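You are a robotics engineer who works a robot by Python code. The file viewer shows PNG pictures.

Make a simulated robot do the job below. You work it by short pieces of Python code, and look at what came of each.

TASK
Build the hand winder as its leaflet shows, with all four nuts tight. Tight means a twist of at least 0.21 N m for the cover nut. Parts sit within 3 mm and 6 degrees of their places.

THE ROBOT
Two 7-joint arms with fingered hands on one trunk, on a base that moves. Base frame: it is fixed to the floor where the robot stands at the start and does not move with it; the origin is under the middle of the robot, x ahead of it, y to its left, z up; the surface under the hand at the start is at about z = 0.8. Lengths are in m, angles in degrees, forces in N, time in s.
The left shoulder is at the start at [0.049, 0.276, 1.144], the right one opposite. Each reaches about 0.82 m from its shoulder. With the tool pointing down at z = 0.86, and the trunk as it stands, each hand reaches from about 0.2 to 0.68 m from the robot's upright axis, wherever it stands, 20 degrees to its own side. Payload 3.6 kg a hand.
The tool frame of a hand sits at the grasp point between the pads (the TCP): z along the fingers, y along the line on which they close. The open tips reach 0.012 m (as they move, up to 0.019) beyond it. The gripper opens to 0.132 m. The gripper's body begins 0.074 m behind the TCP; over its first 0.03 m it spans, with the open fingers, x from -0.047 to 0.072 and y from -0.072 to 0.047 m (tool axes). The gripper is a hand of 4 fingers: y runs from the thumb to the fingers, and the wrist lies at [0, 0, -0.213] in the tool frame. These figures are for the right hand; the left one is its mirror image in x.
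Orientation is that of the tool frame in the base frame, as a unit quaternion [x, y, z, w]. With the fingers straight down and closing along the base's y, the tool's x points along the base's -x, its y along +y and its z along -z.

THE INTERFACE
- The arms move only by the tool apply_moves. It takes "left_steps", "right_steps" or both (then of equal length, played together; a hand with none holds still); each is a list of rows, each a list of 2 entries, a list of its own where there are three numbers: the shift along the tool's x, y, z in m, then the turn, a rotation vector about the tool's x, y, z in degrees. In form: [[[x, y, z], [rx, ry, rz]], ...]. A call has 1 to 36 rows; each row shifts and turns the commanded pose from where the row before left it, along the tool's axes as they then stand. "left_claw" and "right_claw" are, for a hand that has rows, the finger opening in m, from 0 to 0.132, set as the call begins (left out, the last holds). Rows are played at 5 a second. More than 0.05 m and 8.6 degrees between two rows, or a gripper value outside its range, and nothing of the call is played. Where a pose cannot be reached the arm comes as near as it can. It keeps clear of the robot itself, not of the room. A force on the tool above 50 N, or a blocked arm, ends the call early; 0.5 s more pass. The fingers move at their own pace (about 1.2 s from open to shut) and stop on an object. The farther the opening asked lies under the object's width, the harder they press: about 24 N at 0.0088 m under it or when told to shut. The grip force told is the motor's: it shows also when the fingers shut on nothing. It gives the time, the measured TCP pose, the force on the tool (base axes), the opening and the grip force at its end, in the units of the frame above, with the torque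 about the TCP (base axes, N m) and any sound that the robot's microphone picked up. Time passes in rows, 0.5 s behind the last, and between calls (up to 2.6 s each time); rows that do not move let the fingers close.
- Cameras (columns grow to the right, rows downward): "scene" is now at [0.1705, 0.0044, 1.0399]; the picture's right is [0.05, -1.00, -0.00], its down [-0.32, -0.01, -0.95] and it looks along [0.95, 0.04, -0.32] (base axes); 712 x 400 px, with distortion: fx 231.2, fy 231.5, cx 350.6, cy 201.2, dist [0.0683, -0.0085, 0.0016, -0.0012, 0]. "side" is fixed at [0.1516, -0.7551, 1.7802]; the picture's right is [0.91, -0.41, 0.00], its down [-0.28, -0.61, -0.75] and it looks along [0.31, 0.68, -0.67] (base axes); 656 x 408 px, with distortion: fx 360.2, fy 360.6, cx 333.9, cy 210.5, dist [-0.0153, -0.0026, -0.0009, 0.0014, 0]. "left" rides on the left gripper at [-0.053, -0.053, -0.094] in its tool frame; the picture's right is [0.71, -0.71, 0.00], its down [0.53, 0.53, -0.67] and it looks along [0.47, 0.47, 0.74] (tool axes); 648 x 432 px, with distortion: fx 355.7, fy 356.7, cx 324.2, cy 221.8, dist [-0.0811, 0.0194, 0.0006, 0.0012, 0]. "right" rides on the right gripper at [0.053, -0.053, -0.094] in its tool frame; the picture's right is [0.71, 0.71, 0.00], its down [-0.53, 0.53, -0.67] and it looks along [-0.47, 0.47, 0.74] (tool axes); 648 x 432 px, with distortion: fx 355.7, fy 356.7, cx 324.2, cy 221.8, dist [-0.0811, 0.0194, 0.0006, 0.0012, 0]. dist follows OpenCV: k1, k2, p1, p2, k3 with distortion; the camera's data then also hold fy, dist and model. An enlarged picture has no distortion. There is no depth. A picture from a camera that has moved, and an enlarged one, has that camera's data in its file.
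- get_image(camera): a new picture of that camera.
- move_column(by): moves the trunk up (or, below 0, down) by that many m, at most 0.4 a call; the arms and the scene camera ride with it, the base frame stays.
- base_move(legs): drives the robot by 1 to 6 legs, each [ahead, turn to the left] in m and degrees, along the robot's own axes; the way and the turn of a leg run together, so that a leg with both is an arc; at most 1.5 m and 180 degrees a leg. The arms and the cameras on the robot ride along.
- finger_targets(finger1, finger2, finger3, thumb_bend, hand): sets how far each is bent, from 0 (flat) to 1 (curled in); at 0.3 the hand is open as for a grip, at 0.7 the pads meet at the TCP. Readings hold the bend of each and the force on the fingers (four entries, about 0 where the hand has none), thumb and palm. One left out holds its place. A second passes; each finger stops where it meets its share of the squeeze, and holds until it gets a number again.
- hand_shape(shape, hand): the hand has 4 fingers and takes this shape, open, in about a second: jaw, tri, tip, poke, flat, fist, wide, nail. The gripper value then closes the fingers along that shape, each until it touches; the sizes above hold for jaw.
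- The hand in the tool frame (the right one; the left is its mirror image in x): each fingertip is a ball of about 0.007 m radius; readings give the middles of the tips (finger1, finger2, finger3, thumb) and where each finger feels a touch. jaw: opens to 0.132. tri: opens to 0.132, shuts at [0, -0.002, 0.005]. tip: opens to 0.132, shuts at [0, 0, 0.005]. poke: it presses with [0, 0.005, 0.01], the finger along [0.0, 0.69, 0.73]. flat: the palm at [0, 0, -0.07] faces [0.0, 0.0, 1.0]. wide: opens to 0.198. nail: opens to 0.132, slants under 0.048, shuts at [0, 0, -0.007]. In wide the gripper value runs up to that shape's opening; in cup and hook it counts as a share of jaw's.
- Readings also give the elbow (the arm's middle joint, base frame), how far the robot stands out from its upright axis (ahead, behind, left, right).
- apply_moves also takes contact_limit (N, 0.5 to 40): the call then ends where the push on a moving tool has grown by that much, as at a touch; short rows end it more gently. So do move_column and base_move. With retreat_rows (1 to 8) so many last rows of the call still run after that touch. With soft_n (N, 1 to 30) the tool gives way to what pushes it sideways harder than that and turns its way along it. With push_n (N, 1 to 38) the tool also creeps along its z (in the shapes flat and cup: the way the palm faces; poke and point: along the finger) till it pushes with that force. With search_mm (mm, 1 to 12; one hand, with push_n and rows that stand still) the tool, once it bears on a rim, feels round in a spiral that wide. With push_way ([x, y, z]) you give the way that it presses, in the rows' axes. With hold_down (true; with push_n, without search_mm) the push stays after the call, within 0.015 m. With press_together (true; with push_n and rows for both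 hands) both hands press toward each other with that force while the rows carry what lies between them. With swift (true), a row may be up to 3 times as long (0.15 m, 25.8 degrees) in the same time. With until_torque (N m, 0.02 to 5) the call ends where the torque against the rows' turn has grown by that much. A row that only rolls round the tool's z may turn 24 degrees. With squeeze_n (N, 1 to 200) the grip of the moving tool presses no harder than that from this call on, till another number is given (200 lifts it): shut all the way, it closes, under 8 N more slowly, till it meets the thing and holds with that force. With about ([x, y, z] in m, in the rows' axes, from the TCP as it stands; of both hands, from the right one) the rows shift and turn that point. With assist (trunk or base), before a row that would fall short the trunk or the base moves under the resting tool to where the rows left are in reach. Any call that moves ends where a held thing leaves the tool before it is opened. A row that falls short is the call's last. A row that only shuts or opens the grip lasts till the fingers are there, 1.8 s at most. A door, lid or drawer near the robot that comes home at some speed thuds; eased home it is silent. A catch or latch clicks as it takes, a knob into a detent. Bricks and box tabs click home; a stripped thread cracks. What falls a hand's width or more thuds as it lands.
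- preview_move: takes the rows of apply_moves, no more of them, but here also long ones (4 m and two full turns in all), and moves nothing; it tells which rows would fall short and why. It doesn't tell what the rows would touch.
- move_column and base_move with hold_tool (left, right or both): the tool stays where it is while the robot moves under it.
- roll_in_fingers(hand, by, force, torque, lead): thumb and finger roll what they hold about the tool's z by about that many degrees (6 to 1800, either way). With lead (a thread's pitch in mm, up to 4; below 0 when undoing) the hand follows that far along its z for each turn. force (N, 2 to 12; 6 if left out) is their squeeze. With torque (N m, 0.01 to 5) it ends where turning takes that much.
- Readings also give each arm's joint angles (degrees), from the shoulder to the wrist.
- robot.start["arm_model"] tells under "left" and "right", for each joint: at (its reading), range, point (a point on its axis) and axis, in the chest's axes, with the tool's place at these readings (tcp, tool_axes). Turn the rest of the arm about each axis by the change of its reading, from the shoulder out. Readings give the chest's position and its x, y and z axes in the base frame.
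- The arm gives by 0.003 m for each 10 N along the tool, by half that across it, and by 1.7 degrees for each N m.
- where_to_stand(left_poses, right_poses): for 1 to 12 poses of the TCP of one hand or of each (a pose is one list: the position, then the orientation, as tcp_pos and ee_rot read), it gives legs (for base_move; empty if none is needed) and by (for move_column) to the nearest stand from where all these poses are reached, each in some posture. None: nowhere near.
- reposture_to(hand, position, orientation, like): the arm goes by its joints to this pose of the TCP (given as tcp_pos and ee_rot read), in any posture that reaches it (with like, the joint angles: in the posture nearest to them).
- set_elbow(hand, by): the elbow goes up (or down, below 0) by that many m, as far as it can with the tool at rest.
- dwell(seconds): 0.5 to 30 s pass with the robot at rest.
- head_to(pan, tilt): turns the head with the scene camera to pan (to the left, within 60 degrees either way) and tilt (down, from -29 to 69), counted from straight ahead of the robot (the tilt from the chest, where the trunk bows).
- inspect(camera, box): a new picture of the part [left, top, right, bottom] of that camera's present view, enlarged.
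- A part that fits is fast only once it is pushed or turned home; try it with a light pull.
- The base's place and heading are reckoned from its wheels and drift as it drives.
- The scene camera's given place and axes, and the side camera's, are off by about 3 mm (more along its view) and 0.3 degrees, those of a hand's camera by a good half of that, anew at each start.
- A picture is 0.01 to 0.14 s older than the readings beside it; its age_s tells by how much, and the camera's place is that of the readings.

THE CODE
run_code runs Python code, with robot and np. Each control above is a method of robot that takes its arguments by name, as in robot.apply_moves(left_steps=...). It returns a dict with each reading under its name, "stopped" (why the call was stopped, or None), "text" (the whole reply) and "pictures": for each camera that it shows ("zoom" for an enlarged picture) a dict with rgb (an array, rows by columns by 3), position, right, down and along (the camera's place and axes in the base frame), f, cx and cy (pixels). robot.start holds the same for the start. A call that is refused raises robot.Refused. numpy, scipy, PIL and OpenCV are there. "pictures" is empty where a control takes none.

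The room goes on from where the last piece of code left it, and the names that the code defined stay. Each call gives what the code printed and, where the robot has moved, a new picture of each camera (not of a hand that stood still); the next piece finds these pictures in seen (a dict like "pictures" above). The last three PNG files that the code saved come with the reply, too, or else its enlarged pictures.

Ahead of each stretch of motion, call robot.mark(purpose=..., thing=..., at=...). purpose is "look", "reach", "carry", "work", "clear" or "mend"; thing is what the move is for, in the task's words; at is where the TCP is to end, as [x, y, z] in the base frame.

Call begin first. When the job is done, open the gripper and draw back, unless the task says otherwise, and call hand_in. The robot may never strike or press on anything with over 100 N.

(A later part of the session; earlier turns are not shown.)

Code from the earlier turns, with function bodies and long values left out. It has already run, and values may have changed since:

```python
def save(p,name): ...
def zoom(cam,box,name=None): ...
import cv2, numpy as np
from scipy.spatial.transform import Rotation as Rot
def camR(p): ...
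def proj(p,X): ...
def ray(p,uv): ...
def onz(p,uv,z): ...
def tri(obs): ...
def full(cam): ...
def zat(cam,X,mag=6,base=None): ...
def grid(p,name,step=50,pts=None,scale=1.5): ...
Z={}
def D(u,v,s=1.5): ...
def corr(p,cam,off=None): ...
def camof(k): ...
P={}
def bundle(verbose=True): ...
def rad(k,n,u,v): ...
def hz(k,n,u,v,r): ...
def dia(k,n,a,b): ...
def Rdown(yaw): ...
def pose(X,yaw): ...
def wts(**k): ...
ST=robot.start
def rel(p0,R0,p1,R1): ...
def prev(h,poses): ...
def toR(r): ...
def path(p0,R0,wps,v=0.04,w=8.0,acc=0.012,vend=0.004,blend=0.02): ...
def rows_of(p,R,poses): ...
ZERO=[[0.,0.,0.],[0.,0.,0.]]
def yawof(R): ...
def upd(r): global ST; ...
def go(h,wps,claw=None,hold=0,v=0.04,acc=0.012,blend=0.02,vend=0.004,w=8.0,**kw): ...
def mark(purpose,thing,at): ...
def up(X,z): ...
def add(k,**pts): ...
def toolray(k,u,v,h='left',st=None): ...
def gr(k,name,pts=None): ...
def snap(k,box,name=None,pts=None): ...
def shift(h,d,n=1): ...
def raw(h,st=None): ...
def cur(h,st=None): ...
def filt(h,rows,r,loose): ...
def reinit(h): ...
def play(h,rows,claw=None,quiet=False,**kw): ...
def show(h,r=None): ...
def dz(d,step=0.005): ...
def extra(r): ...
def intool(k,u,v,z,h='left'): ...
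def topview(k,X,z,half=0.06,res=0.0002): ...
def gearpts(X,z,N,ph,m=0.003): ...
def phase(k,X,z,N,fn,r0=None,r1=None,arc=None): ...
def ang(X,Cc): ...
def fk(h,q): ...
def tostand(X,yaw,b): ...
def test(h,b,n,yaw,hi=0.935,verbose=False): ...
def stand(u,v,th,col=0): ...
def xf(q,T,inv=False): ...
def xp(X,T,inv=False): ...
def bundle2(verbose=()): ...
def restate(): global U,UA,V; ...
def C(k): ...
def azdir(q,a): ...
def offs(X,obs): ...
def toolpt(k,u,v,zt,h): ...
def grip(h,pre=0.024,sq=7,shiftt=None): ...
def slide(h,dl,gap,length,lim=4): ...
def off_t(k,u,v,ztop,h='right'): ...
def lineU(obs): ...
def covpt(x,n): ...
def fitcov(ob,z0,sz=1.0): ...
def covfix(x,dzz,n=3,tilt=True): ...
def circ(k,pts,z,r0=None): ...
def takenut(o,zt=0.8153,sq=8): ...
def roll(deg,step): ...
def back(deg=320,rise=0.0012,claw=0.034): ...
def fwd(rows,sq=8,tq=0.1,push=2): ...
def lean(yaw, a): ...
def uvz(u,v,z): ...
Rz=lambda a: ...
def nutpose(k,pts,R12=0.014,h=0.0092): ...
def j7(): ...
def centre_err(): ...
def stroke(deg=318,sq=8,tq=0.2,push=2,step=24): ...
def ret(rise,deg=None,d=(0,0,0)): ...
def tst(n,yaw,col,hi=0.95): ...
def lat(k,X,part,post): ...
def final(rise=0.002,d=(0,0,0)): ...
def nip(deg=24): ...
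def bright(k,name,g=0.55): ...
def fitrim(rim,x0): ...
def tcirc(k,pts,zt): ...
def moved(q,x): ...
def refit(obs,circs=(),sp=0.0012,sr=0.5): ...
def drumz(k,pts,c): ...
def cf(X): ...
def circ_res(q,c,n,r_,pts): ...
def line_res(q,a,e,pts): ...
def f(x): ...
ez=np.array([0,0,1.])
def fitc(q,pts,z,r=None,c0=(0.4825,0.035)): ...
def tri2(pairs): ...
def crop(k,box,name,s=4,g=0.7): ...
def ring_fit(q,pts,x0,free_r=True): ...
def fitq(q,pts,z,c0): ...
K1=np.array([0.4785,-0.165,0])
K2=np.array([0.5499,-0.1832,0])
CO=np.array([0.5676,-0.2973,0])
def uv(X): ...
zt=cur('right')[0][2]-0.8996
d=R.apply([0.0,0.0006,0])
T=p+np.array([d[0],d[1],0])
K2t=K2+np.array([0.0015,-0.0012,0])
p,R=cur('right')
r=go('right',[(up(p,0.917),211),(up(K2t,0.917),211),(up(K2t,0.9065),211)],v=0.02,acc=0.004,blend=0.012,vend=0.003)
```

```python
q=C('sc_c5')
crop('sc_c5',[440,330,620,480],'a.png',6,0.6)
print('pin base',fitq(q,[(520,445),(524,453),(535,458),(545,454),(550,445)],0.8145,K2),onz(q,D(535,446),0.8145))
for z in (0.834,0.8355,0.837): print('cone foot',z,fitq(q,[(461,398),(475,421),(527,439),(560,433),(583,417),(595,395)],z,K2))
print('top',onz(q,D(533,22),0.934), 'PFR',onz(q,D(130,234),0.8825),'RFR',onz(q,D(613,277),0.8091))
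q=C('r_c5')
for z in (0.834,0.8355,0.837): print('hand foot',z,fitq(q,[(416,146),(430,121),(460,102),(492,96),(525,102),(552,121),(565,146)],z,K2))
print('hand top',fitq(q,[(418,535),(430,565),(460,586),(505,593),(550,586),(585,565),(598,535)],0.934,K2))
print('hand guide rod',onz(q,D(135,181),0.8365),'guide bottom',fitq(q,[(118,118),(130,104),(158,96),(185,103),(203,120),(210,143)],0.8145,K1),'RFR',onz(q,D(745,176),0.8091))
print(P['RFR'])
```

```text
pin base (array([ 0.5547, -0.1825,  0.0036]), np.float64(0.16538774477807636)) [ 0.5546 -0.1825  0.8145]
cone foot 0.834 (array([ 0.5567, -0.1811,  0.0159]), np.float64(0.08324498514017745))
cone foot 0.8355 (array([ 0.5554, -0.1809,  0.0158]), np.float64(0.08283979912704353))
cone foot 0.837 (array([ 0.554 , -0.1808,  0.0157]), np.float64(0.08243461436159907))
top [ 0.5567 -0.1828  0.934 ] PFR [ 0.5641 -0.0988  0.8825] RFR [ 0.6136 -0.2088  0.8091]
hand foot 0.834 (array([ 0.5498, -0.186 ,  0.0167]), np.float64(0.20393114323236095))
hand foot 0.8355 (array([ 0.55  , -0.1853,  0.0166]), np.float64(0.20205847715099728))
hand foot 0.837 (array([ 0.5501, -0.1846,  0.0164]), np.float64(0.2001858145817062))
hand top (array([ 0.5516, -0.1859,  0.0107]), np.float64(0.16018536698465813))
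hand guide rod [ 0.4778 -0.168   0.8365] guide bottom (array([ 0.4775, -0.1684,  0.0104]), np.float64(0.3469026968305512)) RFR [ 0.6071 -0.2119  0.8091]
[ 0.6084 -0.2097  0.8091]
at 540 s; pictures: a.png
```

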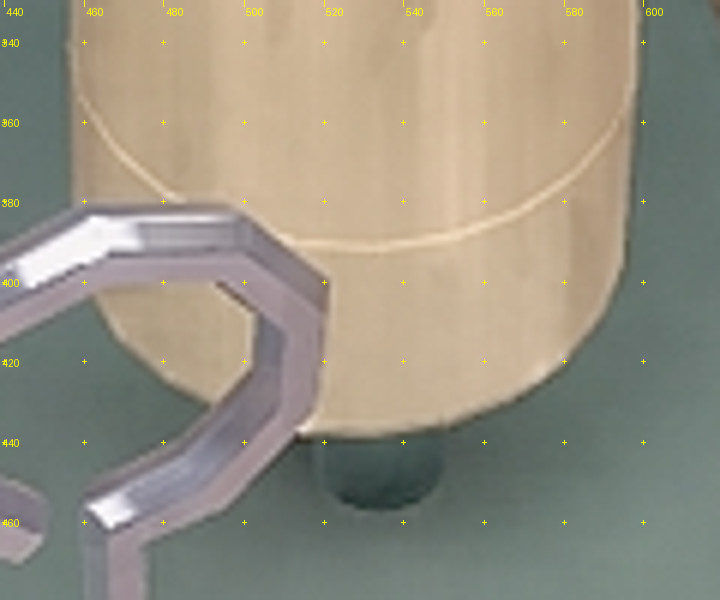

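```python
p,R=cur('right')
ax=np.array([0.0015,-0.0015,0.098]); ax/=np.linalg.norm(ax)
Q=Rot.from_rotvec(np.cross(ax,ez)); foot=up(p,0.8355)
p1=foot+Q.apply(p-foot)+np.array([-0.0008,-0.0016,-0.003]); R1=Q*R
poses=[((p+p1)/2,Rot.from_rotvec(np.cross(ax,ez)/2)*R),(p1,R1)]+[(p1+np.array([0,0,-d]),R1) for d in (0.0013,0.0026,0.004,0.006,0.0085,0.011,0.0135,0.016,0.0185,0.021)]
r=play('right',rows_of(p,R,poses),contact_limit=3.5)
snap('r_c6',[220,40,430,320],'a.png')
Z['sc_c6']=zat('scene',up(K2,0.86),5); gr('sc_c6','b.png')
```

```text
>> stopped in row 9 (right hand): the force on the tool changed by as much as was asked; the commanded pose now lies on the row's line, as far along as the tool got
right t 542.2 read [ 0.5494 -0.1863  0.894 ] est [ 0.5494 -0.1854  0.894 ] yaw -149.0 zax [ 0.0139 -0.0127] F [-0.1, 0.7, -2.8] M [0.04, 0.04, -0.02] w 0.0199 grip 11.7 stopped: stopped in row 9 (right hand): the force on the tool changed by as much as was asked; the commanded pose now lies on the row's line, as far along as the tool got
   tips [[0.0176, 0.0004, 0.0051], [-0.0004, 0.0177, 0.005], [-0.0162, -0.0003, 0.0044], [-0.0005, -0.0149, 0.0049]] ff [10.0, 11.3, 9.3, 0.0, 10.6, 0.0] q [67.7, 55.8, -97.2, 122.4, -115.8, 65.9, 2.2]
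at 542 s; pictures: scene, right, side, a.png, b.png
```

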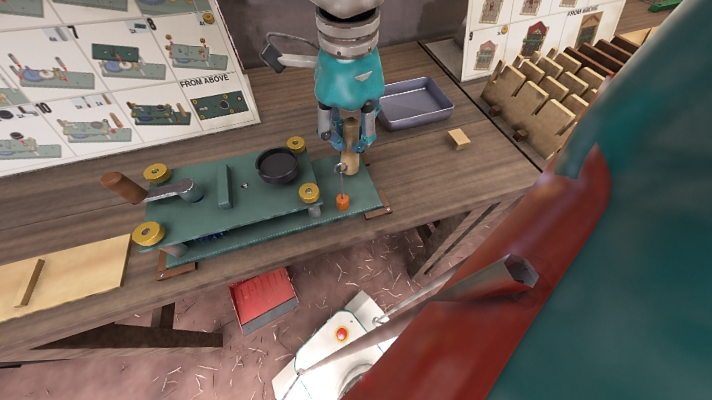

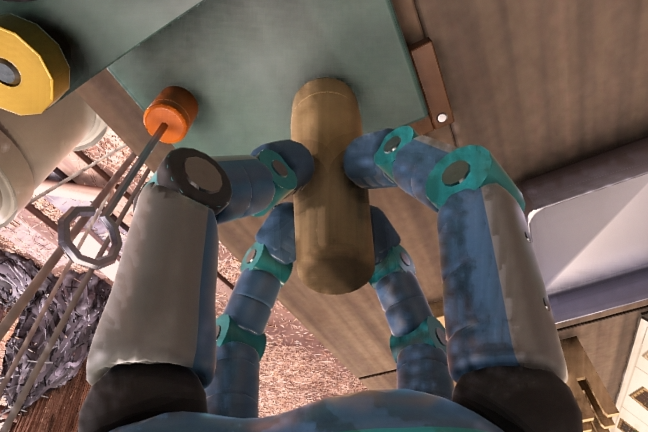

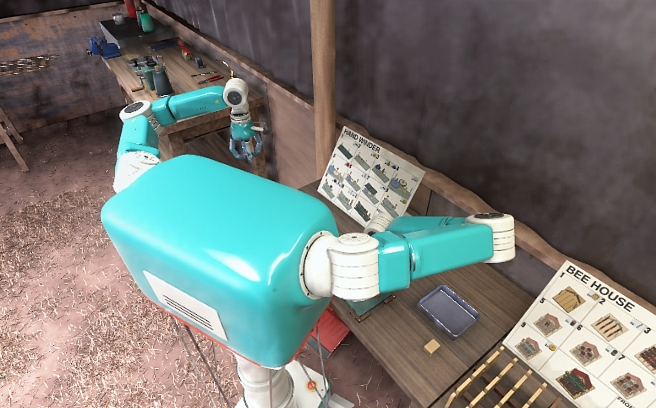

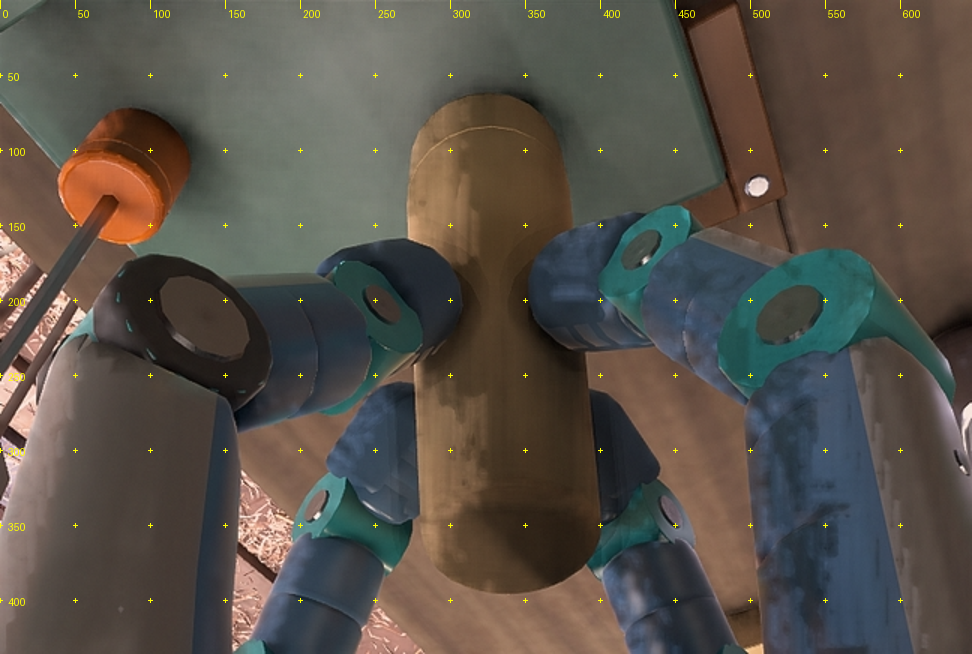

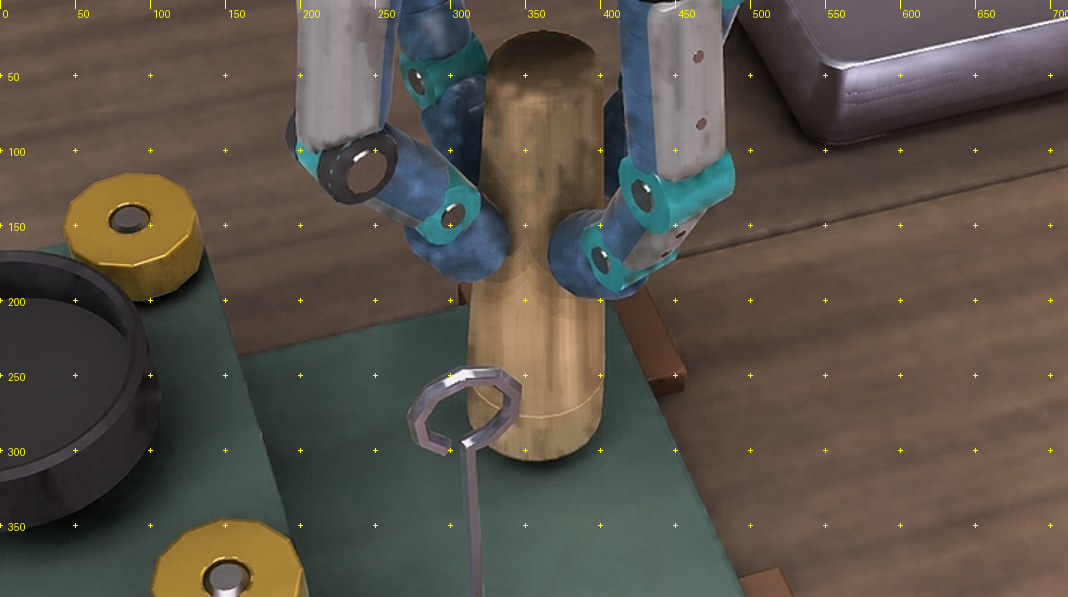

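```python
q=C('sc_c6')
print('foot',fitq(q,[(470,420),(483,443),(505,456),(535,461),(565,455),(588,440),(601,418)],0.823,K2))
print('top',fitq(q,[(487,62),(497,45),(520,33),(545,30),(572,35),(592,48),(601,65)],0.9216,K2),'PFR',onz(q,D(129,218),0.8825))
q=C('r_c6')
print('hand foot',fitq(q,[(413,143),(427,118),(457,99),(489,93),(522,99),(549,118),(562,143)],0.823,K2))
print('hand top',fitq(q,[(420,535),(432,566),(462,587),(507,594),(552,587),(587,566),(600,535)],0.9216,K2))
print('hand guide rod',onz(q,D(110,199),0.8365),'RFR',onz(q,D(757,186),0.8091))
print(r['text'][-900:])
```

```text
foot (array([ 0.5509, -0.1835,  0.0158]), np.float64(0.15722604026961393))
top (array([ 0.5513, -0.1856,  0.0109]), np.float64(0.09148402439002577)) PFR [ 0.5605 -0.0996  0.8825]
hand foot (array([ 0.5499, -0.1876,  0.0167]), np.float64(0.1898025897566595))
hand top (array([ 0.5502, -0.1894,  0.0111]), np.float64(0.11322097858677133))
hand guide rod [ 0.478  -0.1682  0.8365] RFR [ 0.6087 -0.2128  0.8091]
es: [10.0, 11.3, 9.3, 0.0, 10.6, 0.0]
right_fingertips: [[0.0176, 0.0004, 0.0051], [-0.0004, 0.0177, 0.005], [-0.0162, -0.0003, 0.0044], [-0.0005, -0.0149, 0.0049]]
right_touch: [[0.0149, 0.0012, 0.0053], [0.0003, 0.0138, 0.0051], [-0.0118, 0.0004, 0.0051], [0.0, -0.0106, 0.0059]]
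right_joint angles: [67.7, 55.8, -97.2, 122.4, -115.8, 65.9, 2.2]
right_elbow: [0.6657, -0.4118, 1.2432]
right joints allow a turn about the tool's z of: [210.0, -200.0]
trunk travel left (down, up): [-0.554, 0.121]
robot x, y, heading: [0.155, -0.199, 36.4]
stands out: [0.47, 0.25, 0.591, 0.547]
chest position: [0.1592, -0.1957, 1.2759]
chest axes: [[0.8039, 0.5948, -0.0047], [-0.5948, 0.8039, 0.0], [0.0037, 0.0028, 1.0]]
head pan, tilt: [-42.0, 58.1]
stopped in row 9 (right hand): the force on the tool changed by as much as was asked; the commanded pose now lies on the row's line, as far along as the tool got
at 542 s; pictures: none, as the robot has not moved
```

```python
mark('work','wooden cone',up(K2t,0.8855))
rows=shift('right',np.array([0.0003,0.0012,-0.0005]),1)+shift('right',np.array([0,0,-0.012]),6)
r=play('right',rows,contact_limit=9)
snap('r_c7',[220,40,430,320],'a.png')
Z['sc_c7']=zat('scene',up(K2,0.86),5); gr('sc_c7','b.png')
```

```text
>> stopped in row 7 (right hand): the force on the tool changed by as much as was asked; the commanded pose now lies on the row's line, as far along as the tool got
right t 544.1 read [ 0.551  -0.1835  0.8892] est [ 0.5504 -0.1837  0.8892] yaw -148.9 zax [ 0.0139 -0.0127] F [0.5, 0.7, -0.8] M [0.04, 0.03, 0.01] w 0.0199 grip 12.0 stopped: stopped in row 7 (right hand): the force on the tool changed by as much as was asked; the commanded pose now lies on the row's line, as far along as the tool got
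   tips [[0.0164, -0.0005, 0.0052], [-0.0004, 0.0177, 0.005], [-0.0162, -0.0003, 0.0044], [-0.0005, -0.0149, 0.0049]] ff [11.8, 12.9, 10.4, 0.0, 11.3, 0.1] q [67.3, 55.1, -97.2, 121.4, -116.1, 65.8, 2.0]
at 544 s; pictures: scene, right, side, a.png, b.png
```

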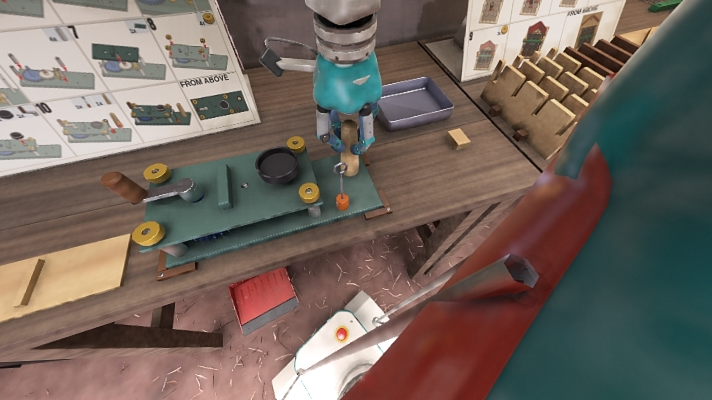

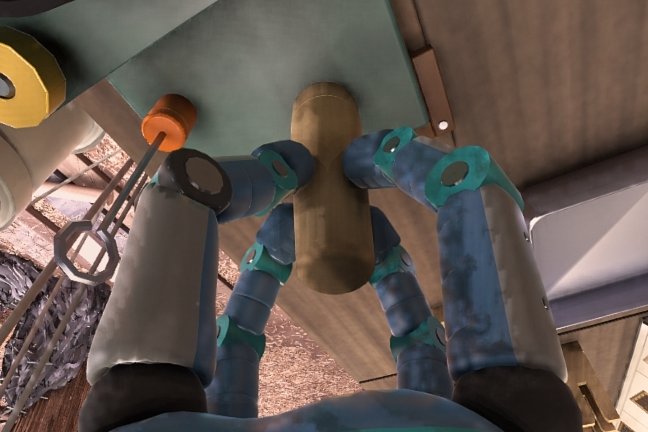

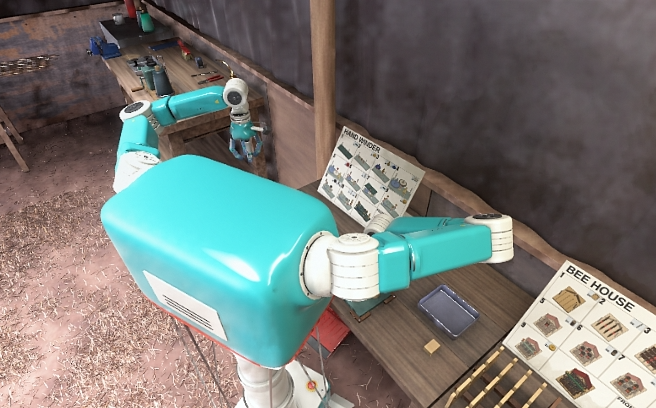

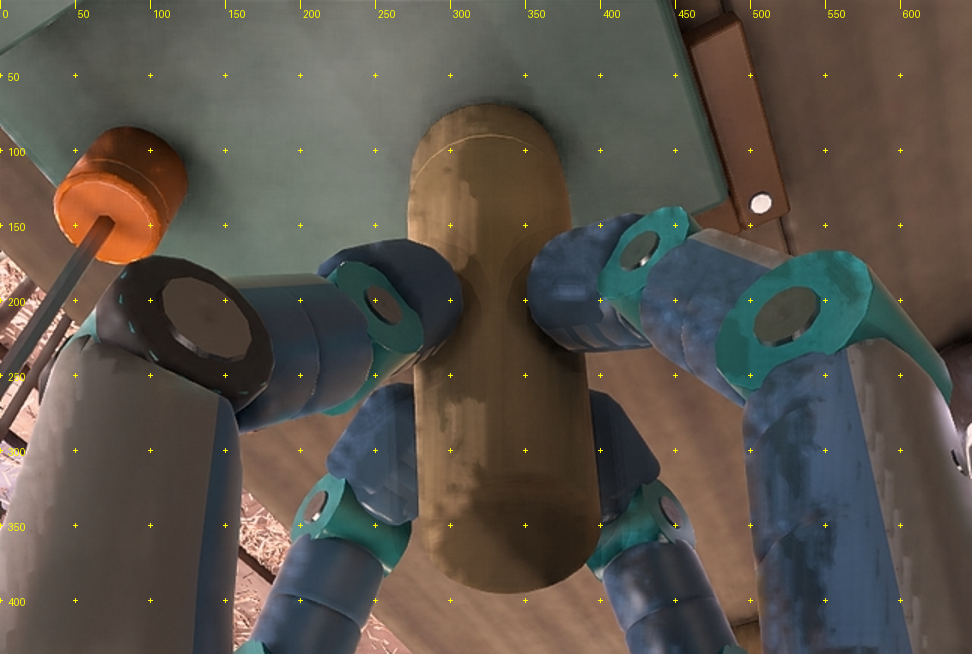

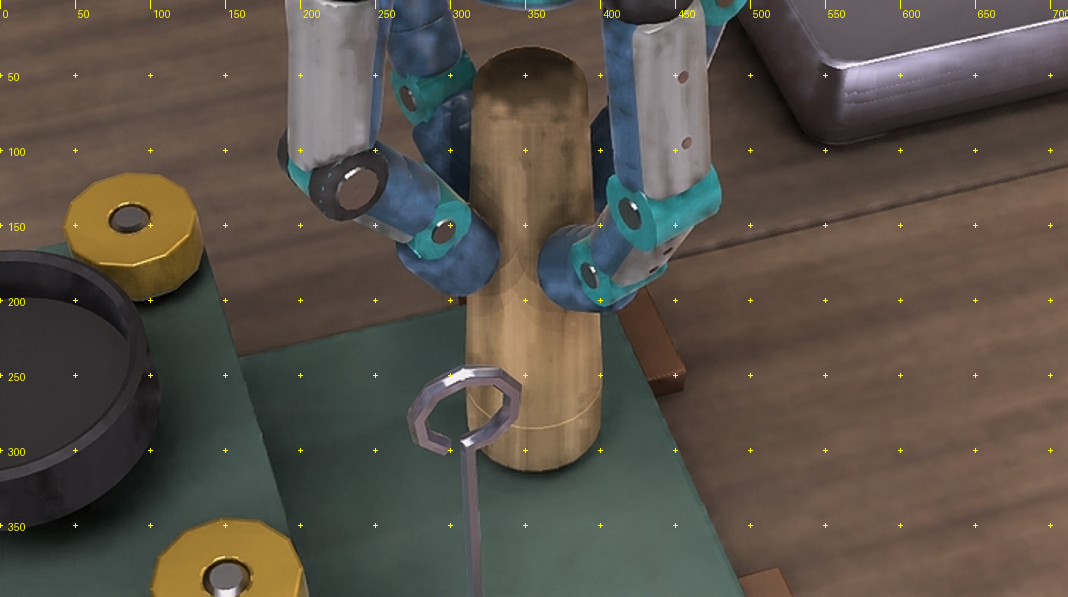

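```python
rows=shift('right',np.array([0,0,-0.012]),8)
r=play('right',rows,contact_limit=18,squeeze_n=16)
snap('r_c8',[220,40,430,320],'a.png')
Z['sc_c8']=zat('scene',up(K2,0.86),5); gr('sc_c8','b.png')
```

```text
>> heard: snap
   >> stopped in row 8 (right hand): the force on the tool changed by as much as was asked; the commanded pose now lies on the row's line, as far along as the tool got
right t 546.5 read [ 0.55   -0.183   0.8852] est [ 0.5503 -0.1834  0.8852] yaw -148.9 zax [ 0.0192 -0.0092] F [-0.3, 0.7, 4.3] M [0.02, 0.04, 0.01] w 0.0198 grip 16.4 stopped: stopped in row 8 (right hand): the force on the tool changed by as much as was asked; the commanded pose now lies on the row's line, as far along as the tool got
   tips [[0.0164, -0.0005, 0.0052], [-0.0004, 0.0177, 0.005], [-0.0162, -0.0003, 0.0044], [-0.0005, -0.0149, 0.0049]] ff [16.1, 17.6, 15.9, 0.0, 16.4, 0.0] q [66.6, 54.7, -97.2, 121.1, -117.1, 65.7, 2.2]
at 546 s; pictures: scene, right, side, a.png, b.png
```

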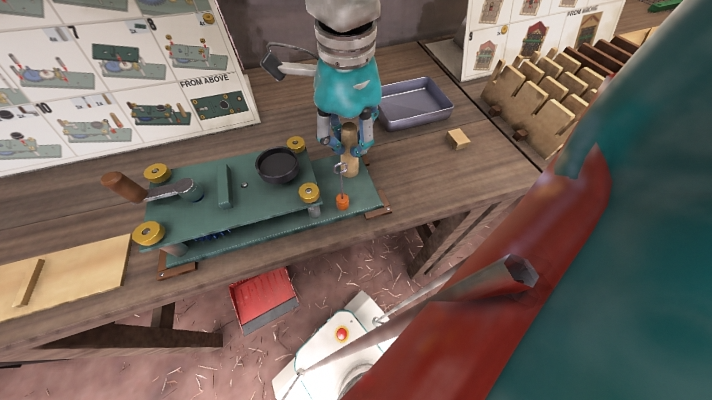

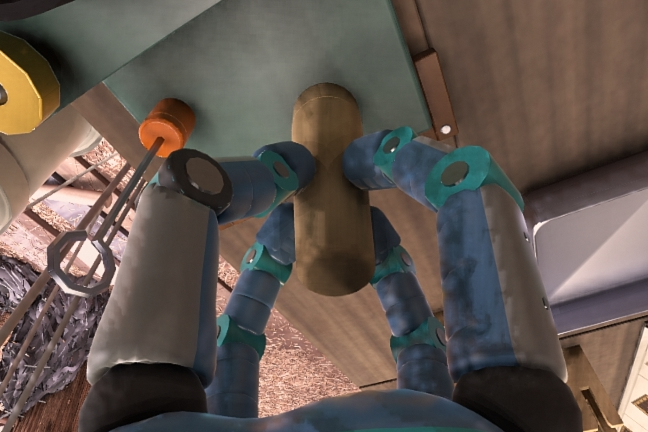

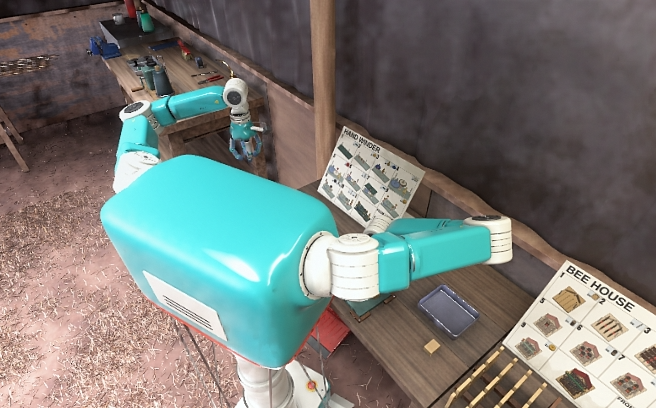

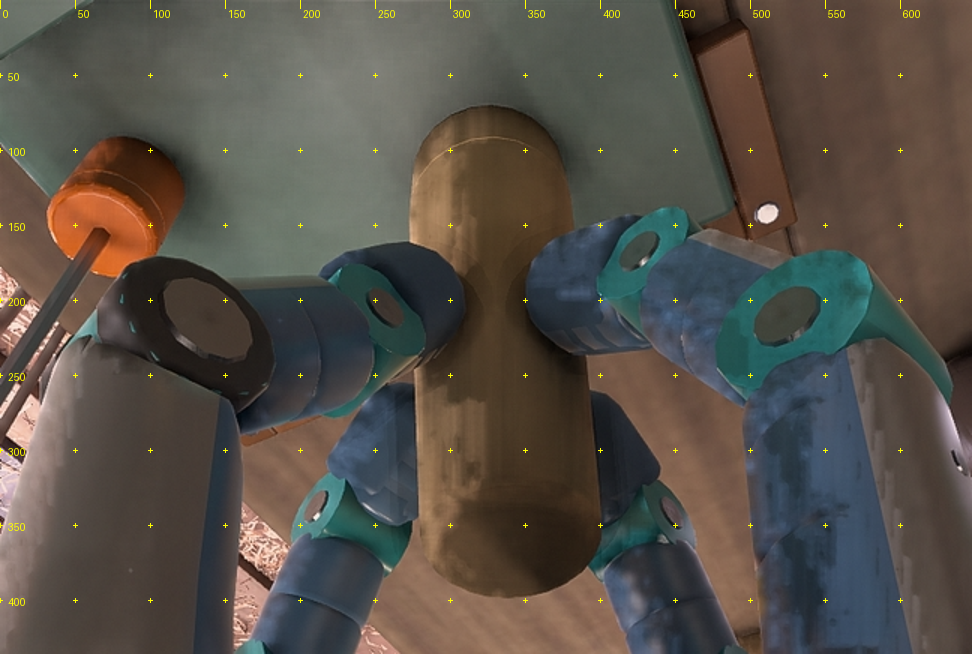

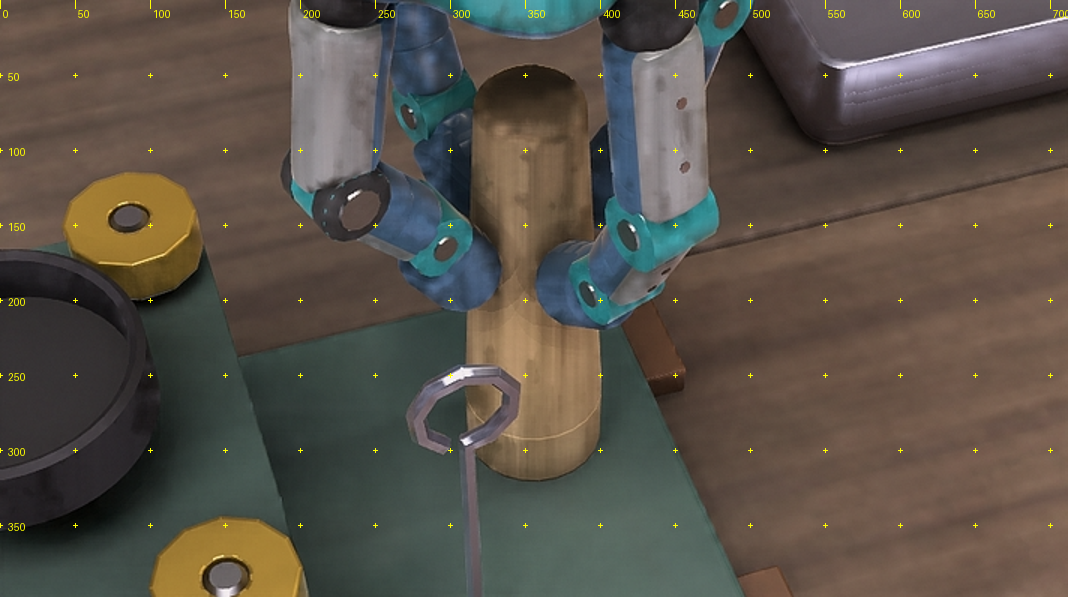

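```python
p,R=cur('right'); END=np.array([0.53,-0.29,1.08])
print(prev('right',[(up(p,0.95),R),(END,211)]))
mark('clear','wooden cone',END)
r=play('right',[ZERO]*3,claw=0.042,quiet=True)
if not r['stopped']:
    p,R=cur('right')
    r=go('right',[(up(p,0.935),R)],v=0.02,acc=0.006,vend=0.012,quiet=True)
    r=go('right',[(up(p,0.98),R),(END,211)],claw=0.09,v=0.035,acc=0.01,blend=0.03)
Z['sc_f1']=zoom('scene',[90,110,410,290]); gr('sc_f1','a.png')
Z['sc_f2']=zoom('scene',[240,115,400,225]); gr('sc_f2','b.png')
Z['sc_f3']=zoom('scene',[95,150,275,285]); gr('sc_f3','c.png')
```

```text
right hand would fall short: row 2 (row 2: joint 4, 6 at its end (1 is at the shoulder); short by 0.054 m and 0.0 degrees; another posture of the arm reaches the last pose; with assist the robot looks for a place from which the rows are in reach)
right fingertips at the last pose, as now bent (base frame): [[0.544, -0.281, 1.074], [0.539, -0.305, 1.074], [0.516, -0.298, 1.074], [0.522, -0.277, 1.074]]
   >> right hand out of reach, approached as far as the arm can: row 7 (row 7: joint 4, 6 at its end (1 is at the shoulder); short by 0.019 m and 0.0 degrees)
   !! off chain [ 0.008   0.0379 -0.0367]
right t 552.3 read [ 0.538  -0.2521  1.0433] est [ 0.5378 -0.2532  1.0444] yaw -149.0 zax [ 0.0011 -0.0039] F [-0.3, 1.0, 0.5] M [-0.02, -0.01, 0.01] w 0.089 grip 0.0 stopped: None
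   tips [[0.0516, 0.0, 0.0047], [-0.0002, 0.0521, 0.0054], [-0.0515, -0.0005, 0.0041], [-0.0004, -0.0507, 0.0053]] ff [0.0, 0.0, 0.1, 0.0, 0.1, 0.0] q [31.2, 56.3, -27.4, 143.7, -102.1, 115.0, -8.3]
at 552 s; pictures: scene, right, side, a.png, b.png, c.png
```

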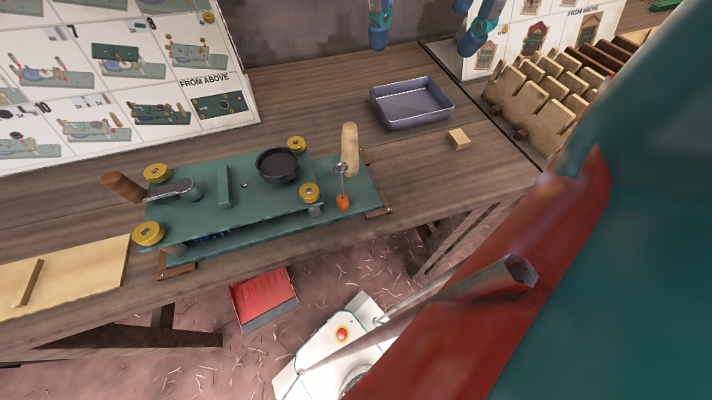

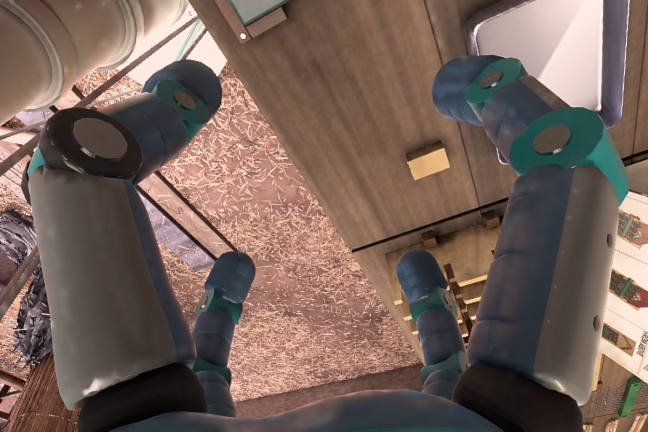

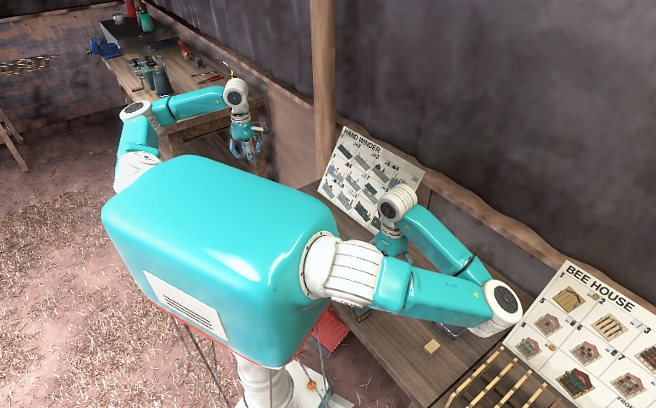

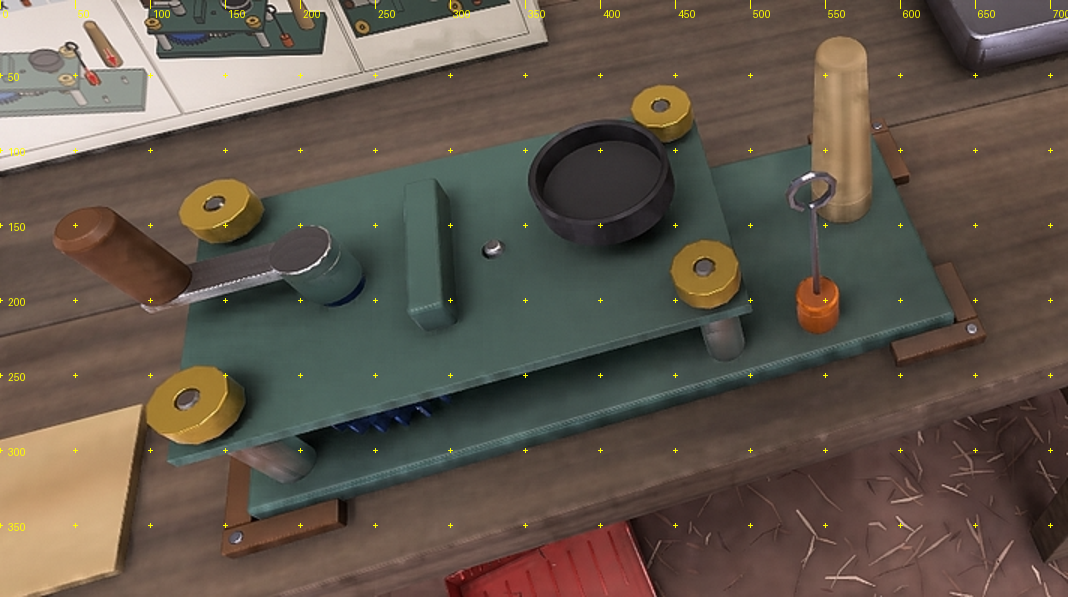

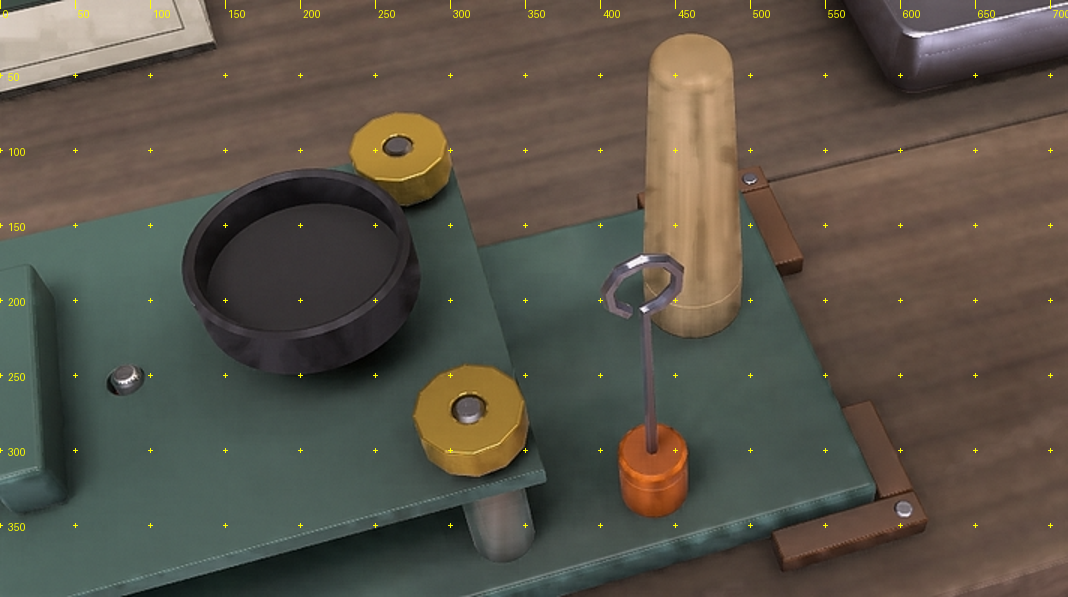

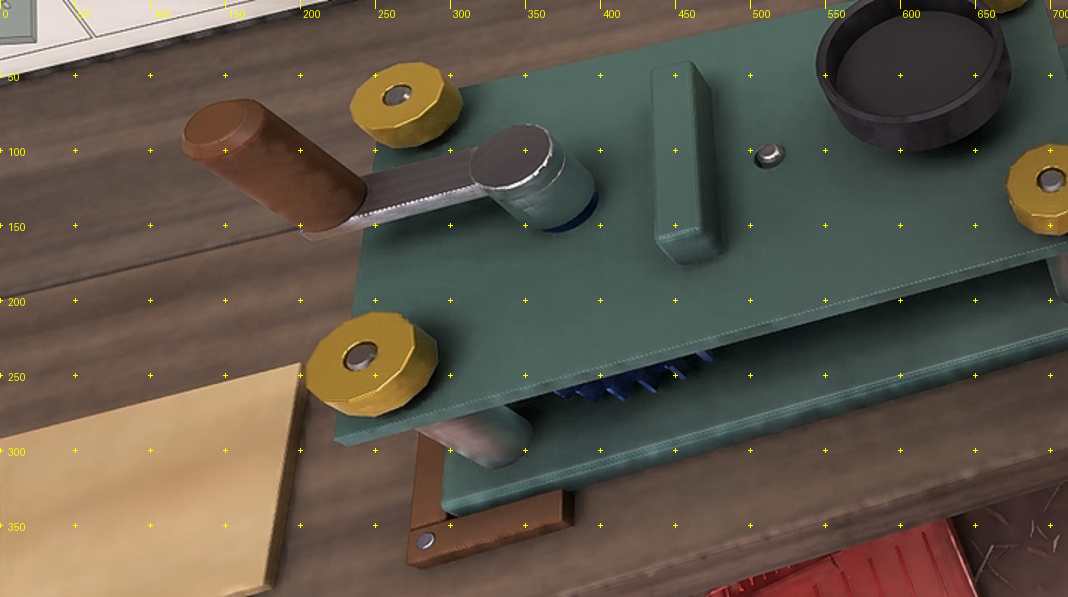

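```python
q=C('sc_f2')
print('PNR',onz(q,D(468,408),0.8825),'PFR',onz(q,D(397,145),0.8825))
print('cone foot',fitq(q,[(655,322),(672,334),(694,338),(716,333),(733,320),(741,300)],0.8145,K2),'cone top',onz(q,D(691,60),0.913))
print('guide foot',fitq(q,[(621,492),(630,508),(653,518),(676,510),(688,490)],0.8145,K1),'ring',ring_fit(q,[(642,260),(664,259),(677,268),(678,286),(664,301),(644,311),(620,269),(607,286),(610,305),(628,315)],(643,286,0.9095)))
print('drum rim',fitq(q,[(182,270),(200,220),(250,181),(320,168),(385,187),(413,240),(398,290),(345,330),(270,343),(210,321)],0.8985,(0.5071,-0.079)))
q=C('sc_f3')
h=onz(q,D(512,157),0.893); k=onz(q,D(222,122),0.929); print('hub',h,'knob',k,'az',np.degrees(np.arctan2(*(h-k)[1::-1])))
a=onz(q,D(367,216),0.889); b=onz(q,D(480,188),0.889); print('arm az',np.degrees(np.arctan2(*(b-a)[1::-1])))
print('elbow',ST['right_elbow'],'forces',ST['right_ft_force'],ST['left_ft_force'],'widths',ST['left_width'],ST['right_width'])
Z['sd_f']=zoom('side',[330,170,656,408]); gr('sd_f','a.png')
Z['sc_f4']=zoom('scene',[356,0,712,200]); gr('sc_f4','b.png')
```

```text
PNR [ 0.4709 -0.1184  0.8825] PFR [ 0.5647 -0.0985  0.8825]
cone foot (array([ 0.5552, -0.1826,  0.0157]), np.float64(0.18517291794294816)) cone top [ 0.5562 -0.1824  0.913 ]
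guide foot (array([ 0.4839, -0.1639,  0.0101]), np.float64(0.18464381122838652)) ring (array([642.5956, 286.3101]), np.float64(-76.53444656414324), array([0.0094]), np.float64(1.837637008547465))
drum rim (array([ 0.5122, -0.0784,  0.0292]), np.float64(0.5251936151313037))
hub [0.4828 0.0366 0.893 ] knob [0.4726 0.0855 0.929 ] az -78.25101210235609
arm az -76.8630718624061
elbow [0.614, -0.5076, 1.1395] forces [-0.3, 1.0, 0.5] [-0.5, -0.1, 0.2] widths 0.0287 0.089
at 552 s; pictures: a.png, b.png
```

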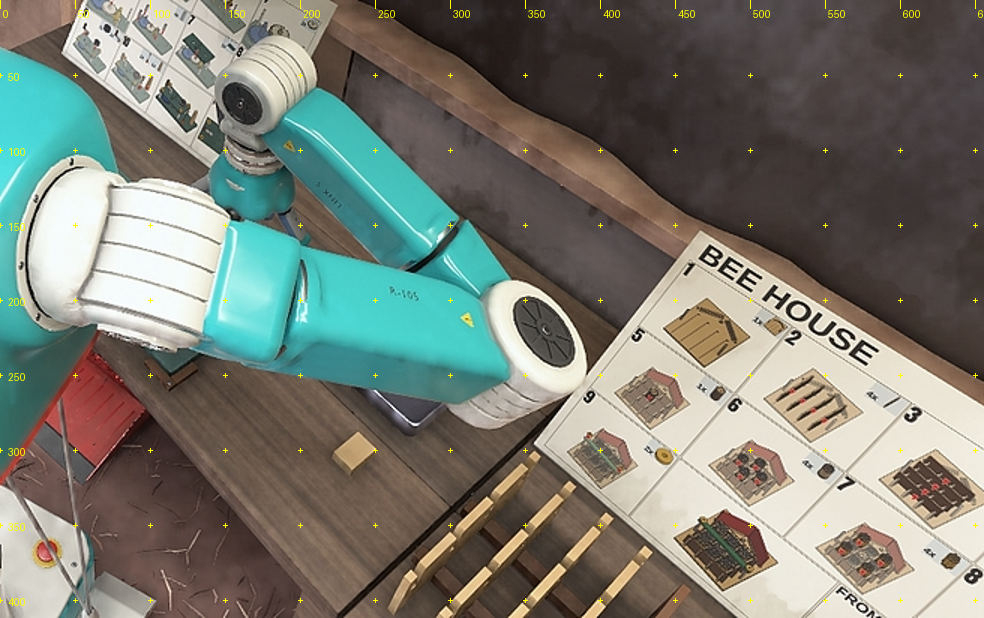

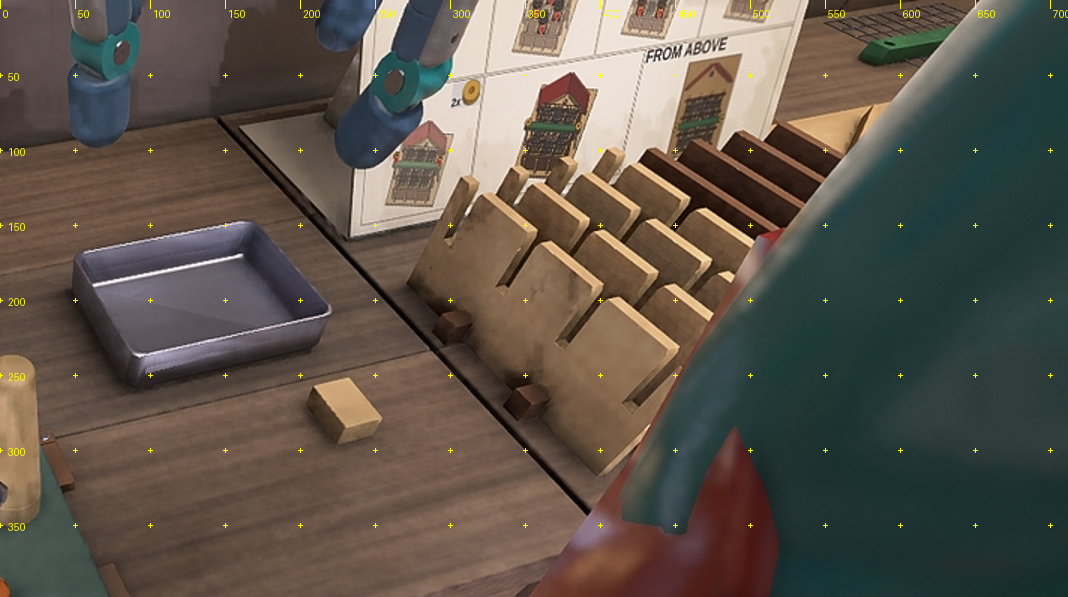

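Request:
hand_in()

```text
Handed in.
```

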